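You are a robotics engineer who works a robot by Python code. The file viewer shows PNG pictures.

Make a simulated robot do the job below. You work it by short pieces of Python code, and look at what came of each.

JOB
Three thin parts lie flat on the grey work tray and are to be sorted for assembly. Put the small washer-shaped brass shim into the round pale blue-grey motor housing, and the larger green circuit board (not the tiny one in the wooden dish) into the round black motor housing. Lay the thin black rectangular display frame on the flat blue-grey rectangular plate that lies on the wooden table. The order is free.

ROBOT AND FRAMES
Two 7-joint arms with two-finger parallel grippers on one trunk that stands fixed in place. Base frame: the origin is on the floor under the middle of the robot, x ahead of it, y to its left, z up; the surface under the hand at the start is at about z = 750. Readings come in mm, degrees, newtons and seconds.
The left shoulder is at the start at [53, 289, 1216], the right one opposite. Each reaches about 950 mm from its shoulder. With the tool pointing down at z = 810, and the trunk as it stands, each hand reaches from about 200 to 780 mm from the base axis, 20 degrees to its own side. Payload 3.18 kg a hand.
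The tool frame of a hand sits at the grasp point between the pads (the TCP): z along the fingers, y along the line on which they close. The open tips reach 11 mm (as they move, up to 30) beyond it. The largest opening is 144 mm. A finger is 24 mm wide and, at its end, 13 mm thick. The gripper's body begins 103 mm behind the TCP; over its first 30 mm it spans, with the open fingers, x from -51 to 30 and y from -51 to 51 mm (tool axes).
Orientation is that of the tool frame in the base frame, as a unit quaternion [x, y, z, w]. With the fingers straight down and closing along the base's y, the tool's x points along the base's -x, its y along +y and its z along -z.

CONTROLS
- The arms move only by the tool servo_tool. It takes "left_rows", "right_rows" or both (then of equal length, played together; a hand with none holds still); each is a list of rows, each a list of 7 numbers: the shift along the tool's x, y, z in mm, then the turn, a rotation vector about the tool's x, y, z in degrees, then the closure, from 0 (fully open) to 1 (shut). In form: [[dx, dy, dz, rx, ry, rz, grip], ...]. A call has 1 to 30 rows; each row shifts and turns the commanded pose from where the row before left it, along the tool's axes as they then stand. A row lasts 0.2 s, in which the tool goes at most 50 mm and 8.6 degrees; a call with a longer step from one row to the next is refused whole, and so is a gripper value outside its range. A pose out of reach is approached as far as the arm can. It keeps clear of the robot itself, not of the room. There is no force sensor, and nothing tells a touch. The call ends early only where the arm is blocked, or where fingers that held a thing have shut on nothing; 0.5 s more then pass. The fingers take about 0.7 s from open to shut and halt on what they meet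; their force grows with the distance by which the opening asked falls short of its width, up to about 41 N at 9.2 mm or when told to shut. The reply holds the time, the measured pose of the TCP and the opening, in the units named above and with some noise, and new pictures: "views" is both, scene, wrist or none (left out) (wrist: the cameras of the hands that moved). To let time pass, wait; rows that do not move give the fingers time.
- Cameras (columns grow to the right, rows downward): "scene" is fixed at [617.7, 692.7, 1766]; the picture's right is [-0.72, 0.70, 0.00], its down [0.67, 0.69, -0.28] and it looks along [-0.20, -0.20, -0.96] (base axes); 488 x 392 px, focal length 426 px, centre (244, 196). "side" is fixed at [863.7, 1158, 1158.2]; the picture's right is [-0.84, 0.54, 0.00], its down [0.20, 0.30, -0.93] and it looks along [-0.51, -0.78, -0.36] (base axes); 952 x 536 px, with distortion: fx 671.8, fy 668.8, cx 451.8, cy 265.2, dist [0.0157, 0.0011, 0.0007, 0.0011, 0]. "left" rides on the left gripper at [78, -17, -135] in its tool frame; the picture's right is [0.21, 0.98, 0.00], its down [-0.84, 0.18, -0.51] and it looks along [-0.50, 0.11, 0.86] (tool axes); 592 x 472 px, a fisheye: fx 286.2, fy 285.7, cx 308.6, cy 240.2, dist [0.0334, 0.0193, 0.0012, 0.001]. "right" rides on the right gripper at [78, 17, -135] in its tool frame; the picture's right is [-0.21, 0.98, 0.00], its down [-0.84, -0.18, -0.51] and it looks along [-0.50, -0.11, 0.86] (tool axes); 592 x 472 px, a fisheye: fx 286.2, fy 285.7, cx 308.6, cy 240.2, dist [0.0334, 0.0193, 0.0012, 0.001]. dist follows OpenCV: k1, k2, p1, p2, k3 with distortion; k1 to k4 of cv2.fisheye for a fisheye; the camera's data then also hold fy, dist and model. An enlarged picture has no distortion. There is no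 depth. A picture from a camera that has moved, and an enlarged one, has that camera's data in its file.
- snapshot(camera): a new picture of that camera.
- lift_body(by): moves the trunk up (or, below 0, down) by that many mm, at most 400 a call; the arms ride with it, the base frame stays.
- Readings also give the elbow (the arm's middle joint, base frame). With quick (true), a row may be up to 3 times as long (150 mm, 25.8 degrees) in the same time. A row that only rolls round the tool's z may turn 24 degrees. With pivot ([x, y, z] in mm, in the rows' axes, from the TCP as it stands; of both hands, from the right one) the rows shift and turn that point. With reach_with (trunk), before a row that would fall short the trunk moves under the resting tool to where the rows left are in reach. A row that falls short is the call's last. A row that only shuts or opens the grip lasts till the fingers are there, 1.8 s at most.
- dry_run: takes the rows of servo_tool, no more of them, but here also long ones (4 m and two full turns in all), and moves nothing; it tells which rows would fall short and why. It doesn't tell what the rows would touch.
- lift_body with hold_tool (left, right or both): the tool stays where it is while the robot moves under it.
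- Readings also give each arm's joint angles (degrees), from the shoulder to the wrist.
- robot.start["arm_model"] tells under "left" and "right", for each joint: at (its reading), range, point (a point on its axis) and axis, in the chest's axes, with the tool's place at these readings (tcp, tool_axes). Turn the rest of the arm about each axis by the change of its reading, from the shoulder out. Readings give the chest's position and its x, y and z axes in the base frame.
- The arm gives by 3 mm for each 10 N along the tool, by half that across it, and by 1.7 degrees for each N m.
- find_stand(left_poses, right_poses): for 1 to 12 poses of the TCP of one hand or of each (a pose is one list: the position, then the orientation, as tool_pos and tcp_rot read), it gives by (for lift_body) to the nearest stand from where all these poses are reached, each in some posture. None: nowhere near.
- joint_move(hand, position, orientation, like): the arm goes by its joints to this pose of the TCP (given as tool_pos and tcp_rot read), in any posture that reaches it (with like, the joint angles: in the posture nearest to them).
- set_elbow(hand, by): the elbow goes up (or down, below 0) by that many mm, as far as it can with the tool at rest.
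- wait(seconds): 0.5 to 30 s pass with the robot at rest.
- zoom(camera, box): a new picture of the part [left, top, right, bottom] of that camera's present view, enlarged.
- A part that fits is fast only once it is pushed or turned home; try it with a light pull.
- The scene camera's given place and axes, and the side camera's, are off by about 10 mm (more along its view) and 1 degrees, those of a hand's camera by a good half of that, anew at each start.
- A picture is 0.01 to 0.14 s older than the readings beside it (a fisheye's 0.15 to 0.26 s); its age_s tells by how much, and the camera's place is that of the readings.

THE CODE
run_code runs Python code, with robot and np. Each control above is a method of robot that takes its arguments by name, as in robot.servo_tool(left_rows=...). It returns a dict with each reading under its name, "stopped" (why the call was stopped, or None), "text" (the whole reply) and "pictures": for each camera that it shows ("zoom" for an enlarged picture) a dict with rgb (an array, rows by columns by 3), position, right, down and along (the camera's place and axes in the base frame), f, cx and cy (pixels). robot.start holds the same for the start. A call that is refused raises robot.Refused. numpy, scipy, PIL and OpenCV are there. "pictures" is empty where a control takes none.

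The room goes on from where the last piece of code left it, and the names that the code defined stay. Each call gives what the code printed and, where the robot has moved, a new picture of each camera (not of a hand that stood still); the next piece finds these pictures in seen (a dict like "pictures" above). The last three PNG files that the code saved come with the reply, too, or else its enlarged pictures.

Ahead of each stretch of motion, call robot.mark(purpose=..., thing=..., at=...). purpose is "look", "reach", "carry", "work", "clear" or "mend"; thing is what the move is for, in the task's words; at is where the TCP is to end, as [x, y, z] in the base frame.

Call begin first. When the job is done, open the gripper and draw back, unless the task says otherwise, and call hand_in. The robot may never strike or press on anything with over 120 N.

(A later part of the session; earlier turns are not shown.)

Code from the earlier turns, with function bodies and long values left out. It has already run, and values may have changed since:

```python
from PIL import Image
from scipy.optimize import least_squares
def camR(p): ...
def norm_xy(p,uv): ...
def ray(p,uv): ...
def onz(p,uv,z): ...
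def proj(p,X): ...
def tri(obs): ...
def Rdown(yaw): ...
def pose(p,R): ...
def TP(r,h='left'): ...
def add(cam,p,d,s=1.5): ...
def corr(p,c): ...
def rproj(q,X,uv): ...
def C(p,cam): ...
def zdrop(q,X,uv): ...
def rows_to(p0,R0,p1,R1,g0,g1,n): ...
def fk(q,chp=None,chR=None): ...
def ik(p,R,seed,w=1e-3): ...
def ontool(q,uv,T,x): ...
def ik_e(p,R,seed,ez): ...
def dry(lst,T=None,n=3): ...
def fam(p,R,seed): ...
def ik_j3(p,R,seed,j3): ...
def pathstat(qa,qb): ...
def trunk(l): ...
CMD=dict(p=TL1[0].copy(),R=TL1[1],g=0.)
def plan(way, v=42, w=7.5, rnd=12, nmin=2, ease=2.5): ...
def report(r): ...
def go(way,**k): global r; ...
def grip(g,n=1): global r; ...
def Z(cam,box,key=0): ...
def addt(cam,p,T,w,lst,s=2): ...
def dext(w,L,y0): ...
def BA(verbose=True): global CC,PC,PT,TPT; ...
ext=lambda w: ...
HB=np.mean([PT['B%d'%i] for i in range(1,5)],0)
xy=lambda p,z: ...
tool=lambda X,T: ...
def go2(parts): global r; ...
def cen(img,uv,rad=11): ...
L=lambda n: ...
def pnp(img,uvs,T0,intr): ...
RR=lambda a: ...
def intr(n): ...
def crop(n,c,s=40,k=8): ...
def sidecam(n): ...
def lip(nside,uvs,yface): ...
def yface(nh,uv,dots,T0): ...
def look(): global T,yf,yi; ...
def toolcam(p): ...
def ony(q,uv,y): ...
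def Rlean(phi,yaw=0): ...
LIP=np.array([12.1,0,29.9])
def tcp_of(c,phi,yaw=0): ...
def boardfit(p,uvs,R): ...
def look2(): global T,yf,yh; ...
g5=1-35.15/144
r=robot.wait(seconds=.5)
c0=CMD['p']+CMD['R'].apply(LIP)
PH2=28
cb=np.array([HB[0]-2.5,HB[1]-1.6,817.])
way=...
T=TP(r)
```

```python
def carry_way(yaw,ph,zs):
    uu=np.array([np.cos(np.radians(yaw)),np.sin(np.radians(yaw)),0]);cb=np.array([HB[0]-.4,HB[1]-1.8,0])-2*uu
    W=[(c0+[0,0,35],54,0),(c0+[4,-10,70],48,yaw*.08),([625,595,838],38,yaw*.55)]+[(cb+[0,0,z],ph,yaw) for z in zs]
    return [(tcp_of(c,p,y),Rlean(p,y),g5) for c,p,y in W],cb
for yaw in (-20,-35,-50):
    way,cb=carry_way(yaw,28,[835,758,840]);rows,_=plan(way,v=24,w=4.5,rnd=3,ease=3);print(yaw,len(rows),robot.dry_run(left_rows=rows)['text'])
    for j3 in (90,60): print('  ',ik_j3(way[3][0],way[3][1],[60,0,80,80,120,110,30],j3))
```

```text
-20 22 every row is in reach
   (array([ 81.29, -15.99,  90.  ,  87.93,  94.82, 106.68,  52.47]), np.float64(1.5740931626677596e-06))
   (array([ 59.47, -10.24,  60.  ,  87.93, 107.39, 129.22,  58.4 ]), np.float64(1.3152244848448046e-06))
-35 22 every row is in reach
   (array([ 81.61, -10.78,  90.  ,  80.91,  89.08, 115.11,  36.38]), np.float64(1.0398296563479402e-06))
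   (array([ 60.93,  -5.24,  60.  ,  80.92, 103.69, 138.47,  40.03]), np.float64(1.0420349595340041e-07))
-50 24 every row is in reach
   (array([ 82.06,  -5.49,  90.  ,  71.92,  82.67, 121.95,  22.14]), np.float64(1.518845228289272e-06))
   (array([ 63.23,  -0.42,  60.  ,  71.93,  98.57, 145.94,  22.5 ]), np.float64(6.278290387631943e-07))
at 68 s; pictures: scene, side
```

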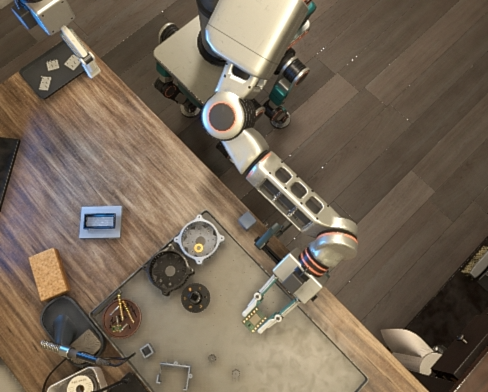

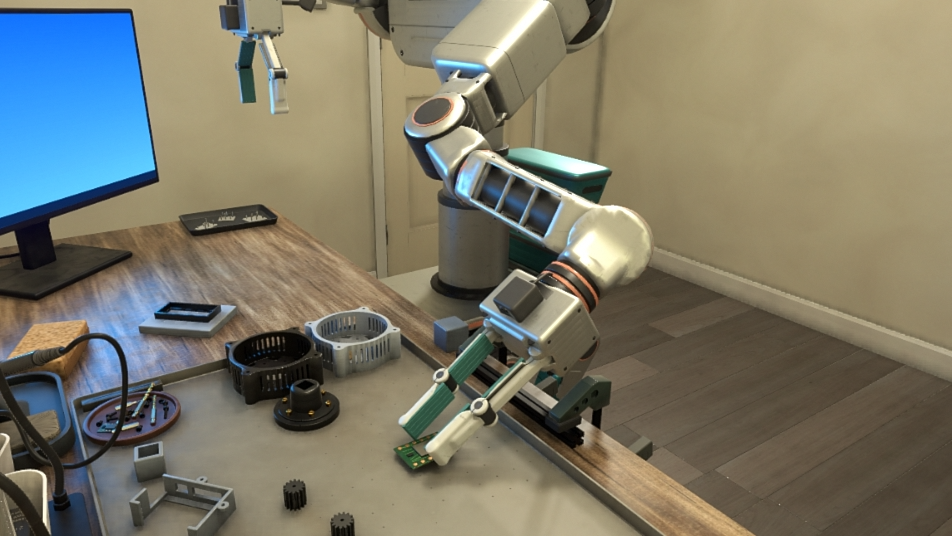

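```python
YW=-42
way,cb=carry_way(YW,PH2,[835,817])
robot.mark(purpose='carry',thing='larger green circuit board',at=[float(x) for x in tcp_of(cb+[0,0,757],PH2,YW)])
go2([(way,dict(v=24,w=4.5,rnd=8,ease=3))])
T=TP(r);print('corner',T[0]+T[1].apply(LIP))
ye=Z('side',[205,285,365,405]);yf=Z('left',[205,85,415,295],20)
```

```text
t 72.3 stopped None pos [655.  492.4 846. ] err [ 0.27  2.25 -3.08] rot err [-0.01  0.11  0.06] w 36.2 q [79.2, -7.4, 89.3, 74.9, 89.4, 117.1, 31.1] elbow [412.4, 274.8, 1104.2] chest [39.6, -0.2, 1185.8]
corner [657.43 490.15 813.92]
at 72 s; pictures: scene, left, side, 212_zoom.png, 213_zoom.png
```

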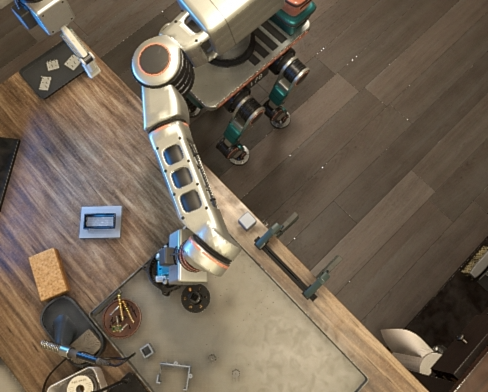

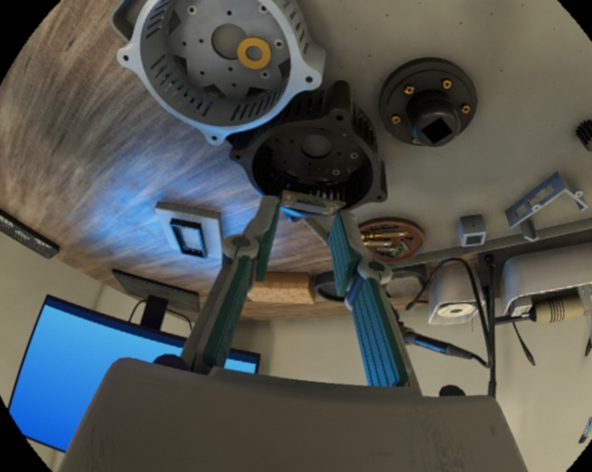

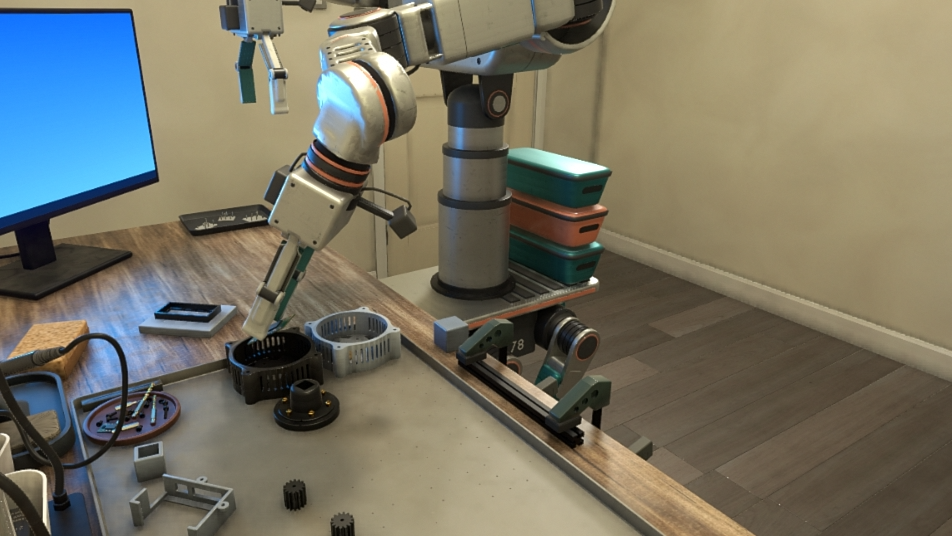

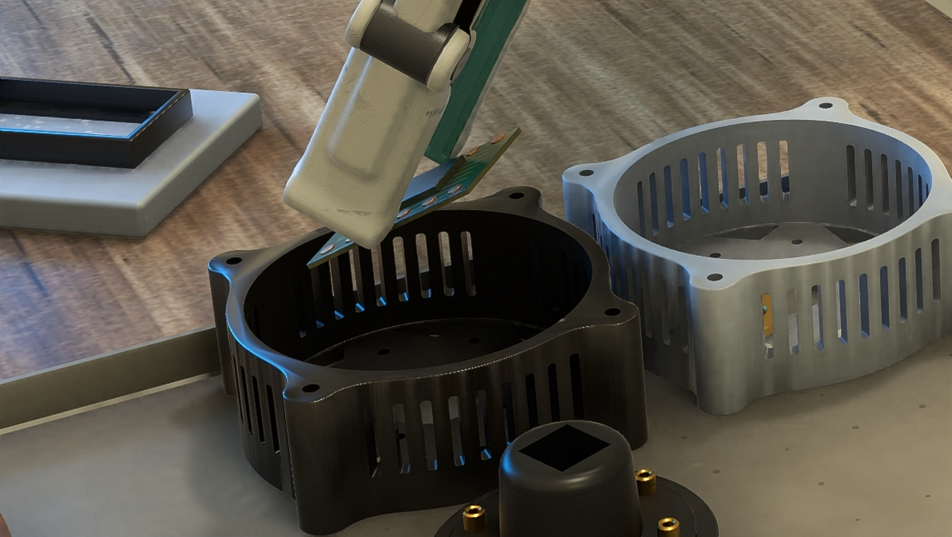

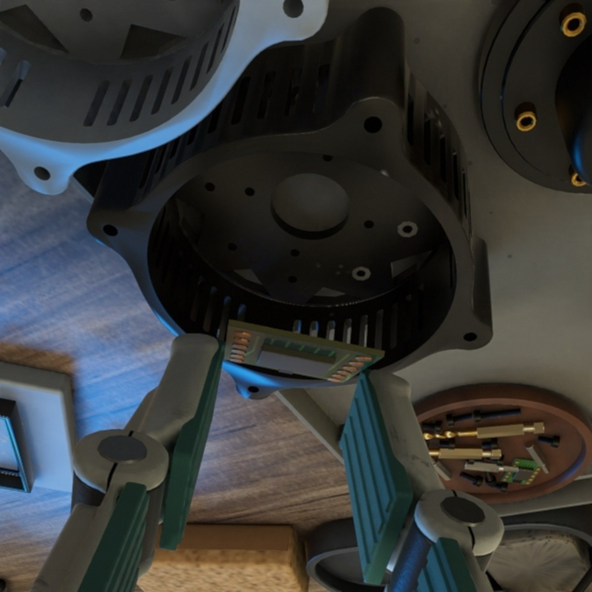

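```python
q=toolcam(yf);BL=np.array([PT['B%d'%i] for i in range(1,5)])
def handfit(p,uvs,X,R):
    q=toolcam(p);s=least_squares(lambda x:(proj(q,R.inv().apply(X-x))-uvs).ravel(),T[0]);return s.x,np.abs(s.fun).max()
pt,e=handfit(yf,np.array([(110,230),(372.5,124),(470,337),(253,389)]),BL,T[1])
ct=pt+T[1].apply(LIP+[0,.87,0]);uu=np.array([np.cos(np.radians(YW)),np.sin(np.radians(YW)),0])
dxy=(HB-2.5*uu-ct)*[1,1,0];dz=756.2+1.2-ct[2];print(pt,e,ct,dxy,dz)
if np.linalg.norm(dxy)<4:
    p0=CMD['p'].copy();R_=CMD['R']
    go2([([(p0+dxy+[0,0,-8],R_,g5),(p0+dxy+[0,0,dz+14],R_,g5)],dict(v=12,rnd=2,ease=1)),([(p0+dxy+[0,0,dz],R_,g5)],dict(v=4,ease=1))])
    T=TP(r);print('corner',T[0]+T[1].apply(LIP),r['chest axes'])
    ye=Z('side',[205,285,365,405]);yf=Z('left',[195,100,425,330],21)
    Image.fromarray(ye['rgb']).save('b.png');Image.fromarray(yf['rgb']).resize((888,888),Image.BICUBIC).point(lambda v:min(255,int(255*(v/255)**.6))).save('a.png')
```

```text
[654.4  492.18 848.11] 0.6746397206393624 [657.41 490.57 816.03] [-0.16 -0.53 -0.  ] -58.62516469753814
t 74.7 stopped None pos [656.  491.9 789.4] err [ 1.43  2.28 -1.06] rot err [-0.12  0.15  0.04] w 36.2 q [75.3, -6.1, 92.9, 70.3, 96.3, 108.6, 34.8] elbow [407.7, 284.1, 1079.4] chest [39.1, -0.4, 1186.2]
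corner [658.41 489.59 757.32] [[0.9991, 0.0, -0.0428], [0.0, 1.0, 0.0003], [0.0428, -0.0003, 0.9991]]
at 75 s; pictures: scene, left, side, b.png, a.png
```

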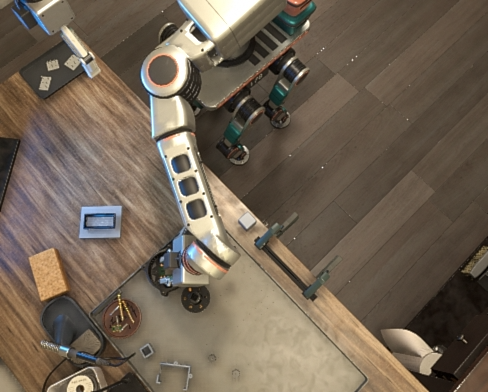

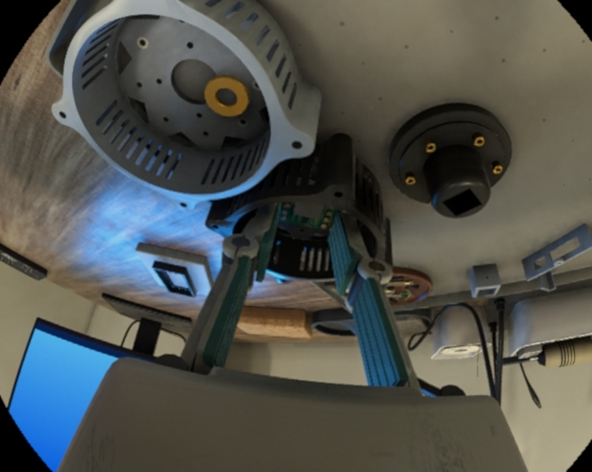

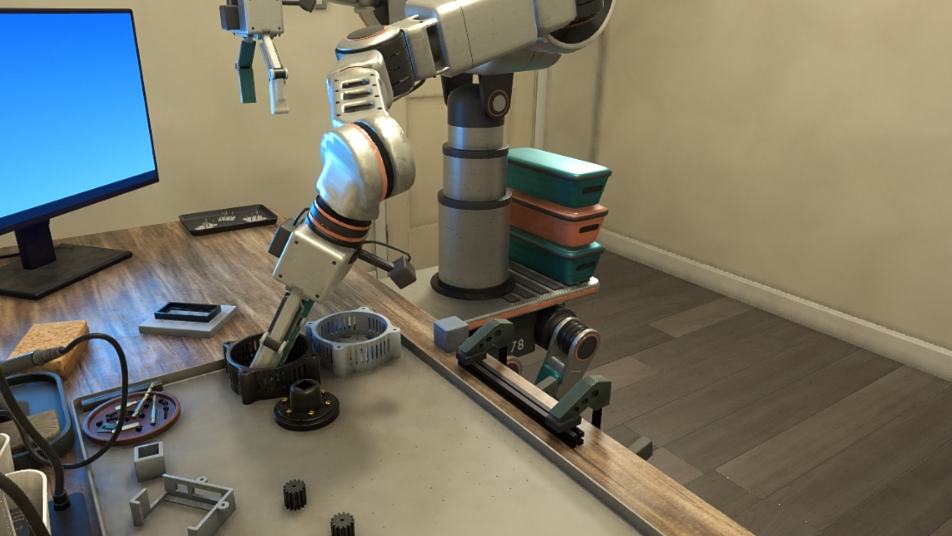

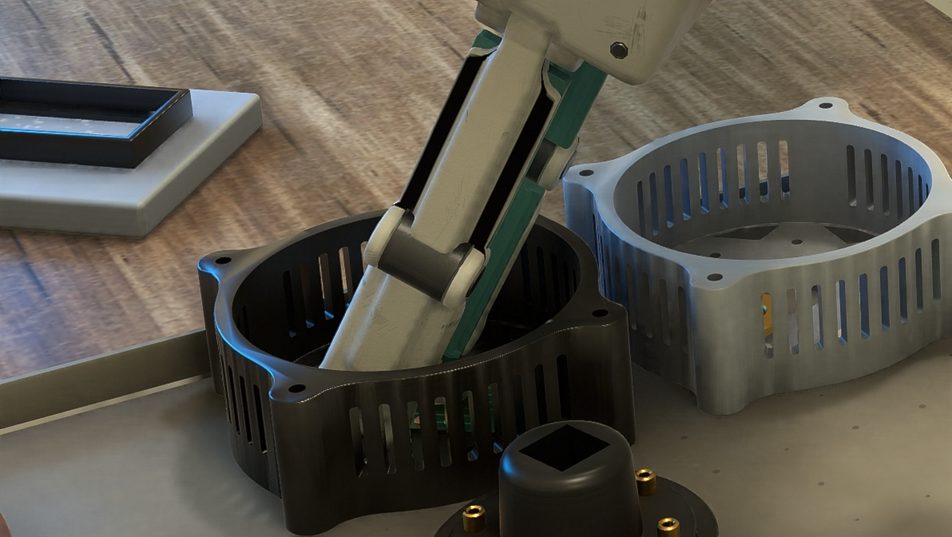

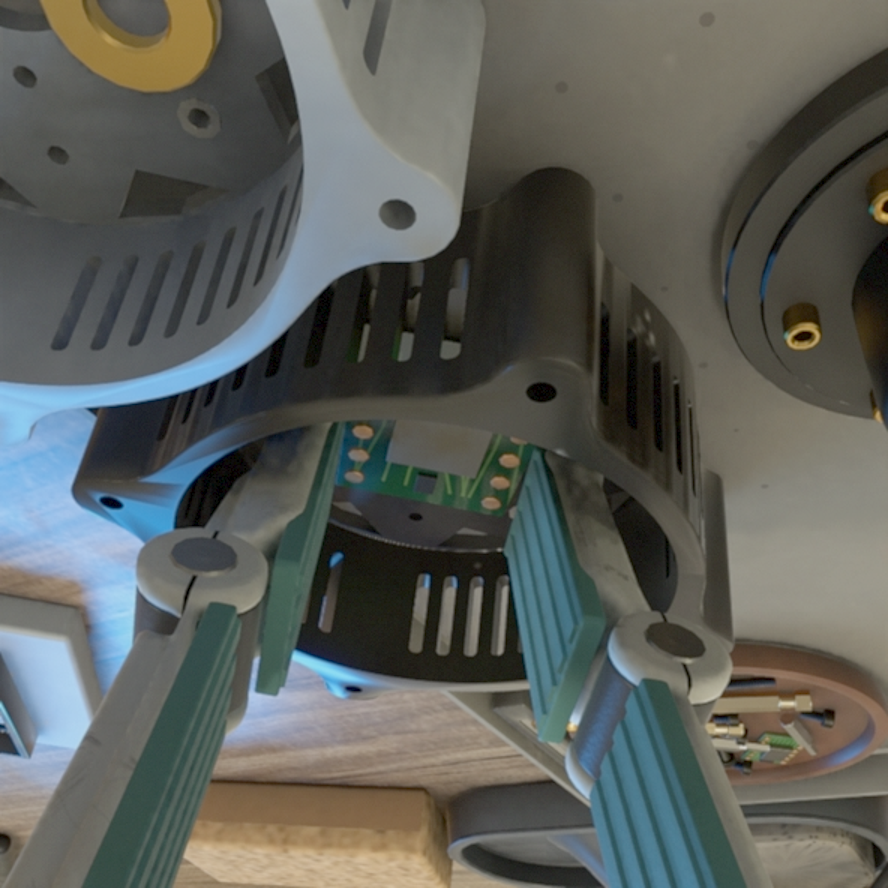

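```python
p0=CMD['p'].copy();R_=CMD['R'];g6=1-39.5/144
robot.mark(purpose='clear',thing='larger green circuit board',at=[float(x) for x in p0+[0,0,60]])
up=[float(a) for a in R_.inv().apply([0,0,2.5])]
r=robot.servo_tool(left_rows=[up+[0,0,0,g5],[0,0,0,0,0,0,g6],[0,0,0,0,0,0,g6]]);CMD['p']=p0+[0,0,2.5];CMD['g']=g6;report(r)
if r['left_gripper_width']>38:
    go2([([(p0+2.5*uu+[0,0,12],R_,g6),(p0+[0,0,60],R_,g6)],dict(v=16,rnd=2,ease=2))])
T=TP(r);yf=Z('left',[205,85,415,295],22)
Image.fromarray(yf['rgb']).resize((888,888),Image.BICUBIC).point(lambda v:min(255,int(255*(v/255)**.6))).save('a.png')
```

```text
t 75.3 stopped None pos [656.9 491.9 789.2] err [ 2.33  2.28 -3.76] rot err [-0.12  0.15  0.04] w 40.3 q [75.4, -6.2, 92.9, 70.5, 96.2, 108.8, 34.6] elbow [407.3, 279.3, 1074.8] chest [39.4, -0.1, 1186.1]
t 77.0 stopped None pos [654.9 491.  846.7] err [ 0.33  1.38 -3.76] rot err [-0.01  0.11  0.06] w 40.3 q [80.2, -7.6, 91.0, 75.2, 88.8, 115.8, 31.0] elbow [419.0, 273.2, 1105.2] chest [39.5, -0.1, 1186.1]
at 77 s; pictures: scene, left, side, a.png
```

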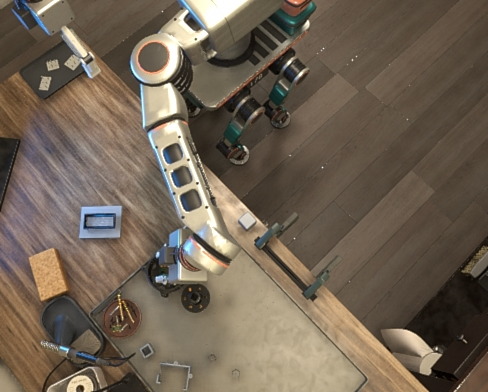

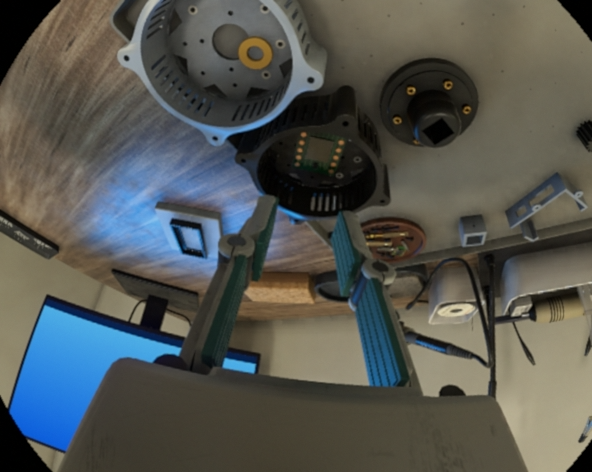

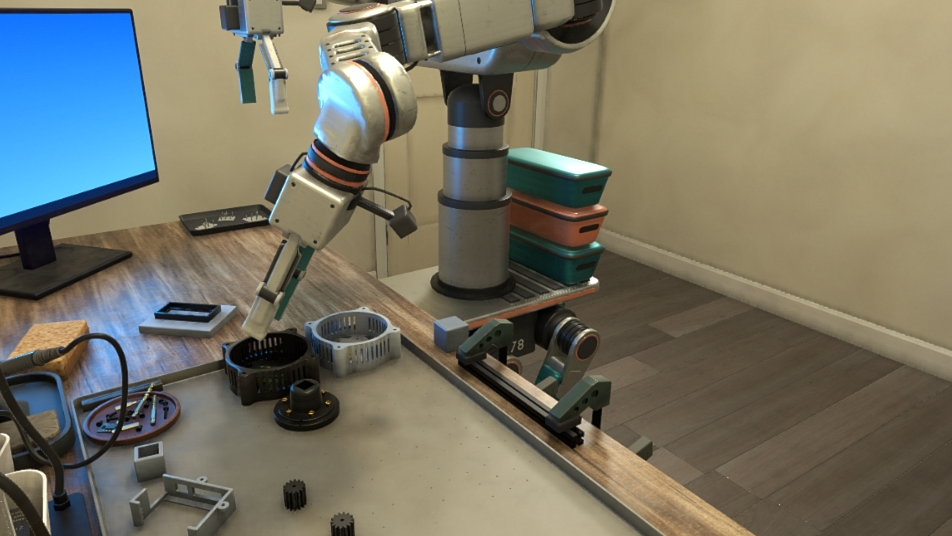

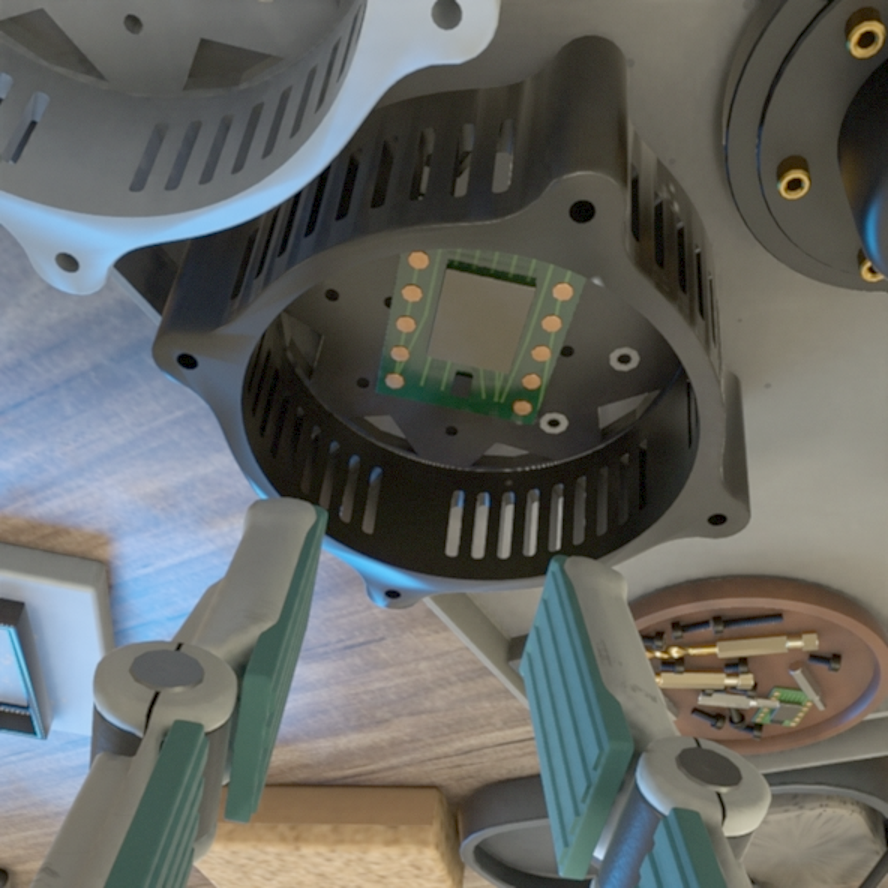

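```python
robot.mark(purpose='clear',thing='larger green circuit board',at=[520,660,960])
p0=CMD['p'].copy()
go2([([(p0+[-18,18,45],CMD['R'],.55),([520,660,960],Rlean(20,-30),0.)],dict(v=42,rnd=15))])
f1=Z('scene',[135,205,235,300]);f2=Z('scene',[60,180,160,260]);f3=Z('side',[70,280,470,536])
```

```text
t 79.4 stopped None pos [520.8 659.9 956.9] err [ 0.8 -0.1 -3.1] rot err [-0.06  0.23 -0.02] w 144.0 q [92.3, 7.6, 88.8, 82.3, 63.2, 126.0, 17.6] elbow [415.3, 370.4, 1188.3] chest [39.5, -0.2, 1185.9]
at 79 s; pictures: scene, left, side, 227_zoom.png, 228_zoom.png, 229_zoom.png
```

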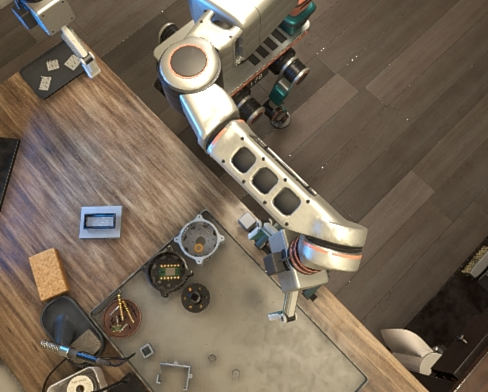

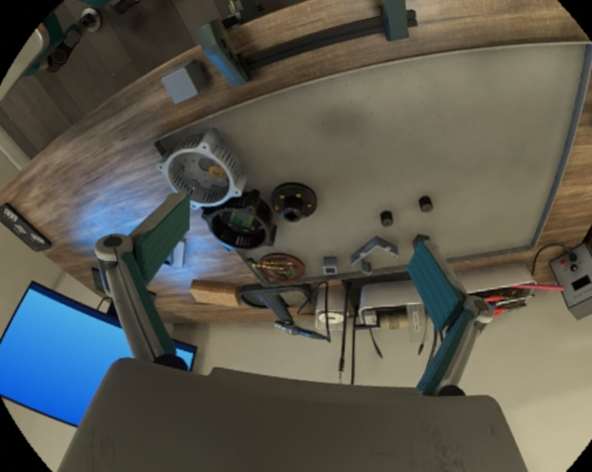

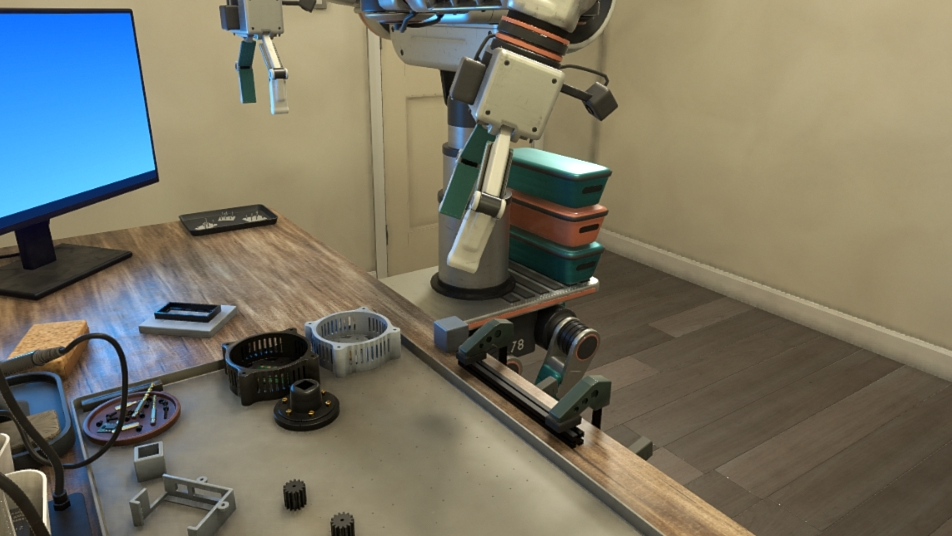

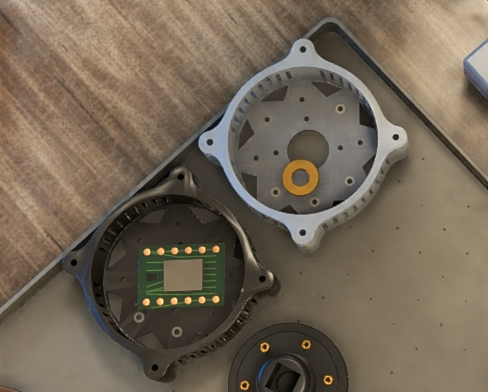

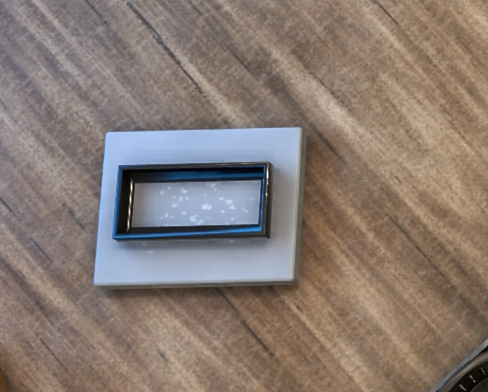

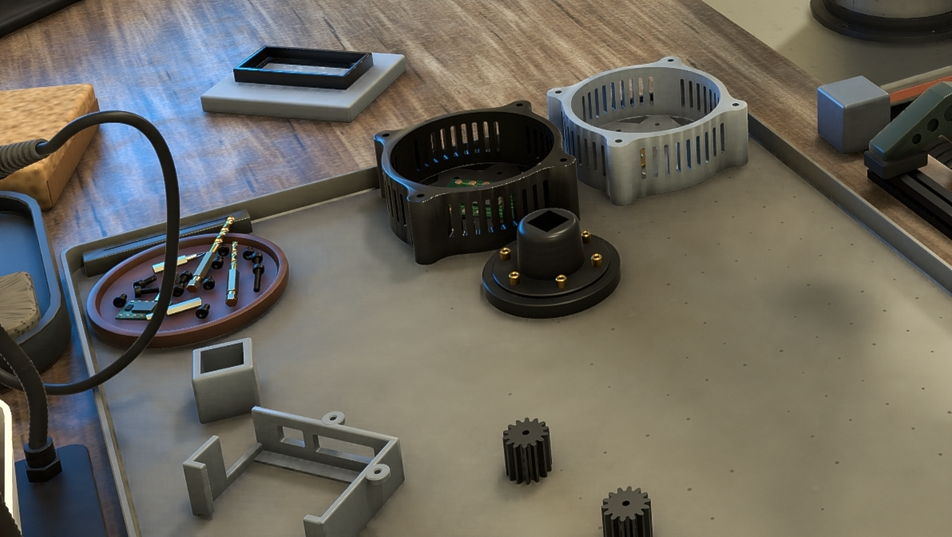

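Request:
hand_in()

```text
Handed in.
```

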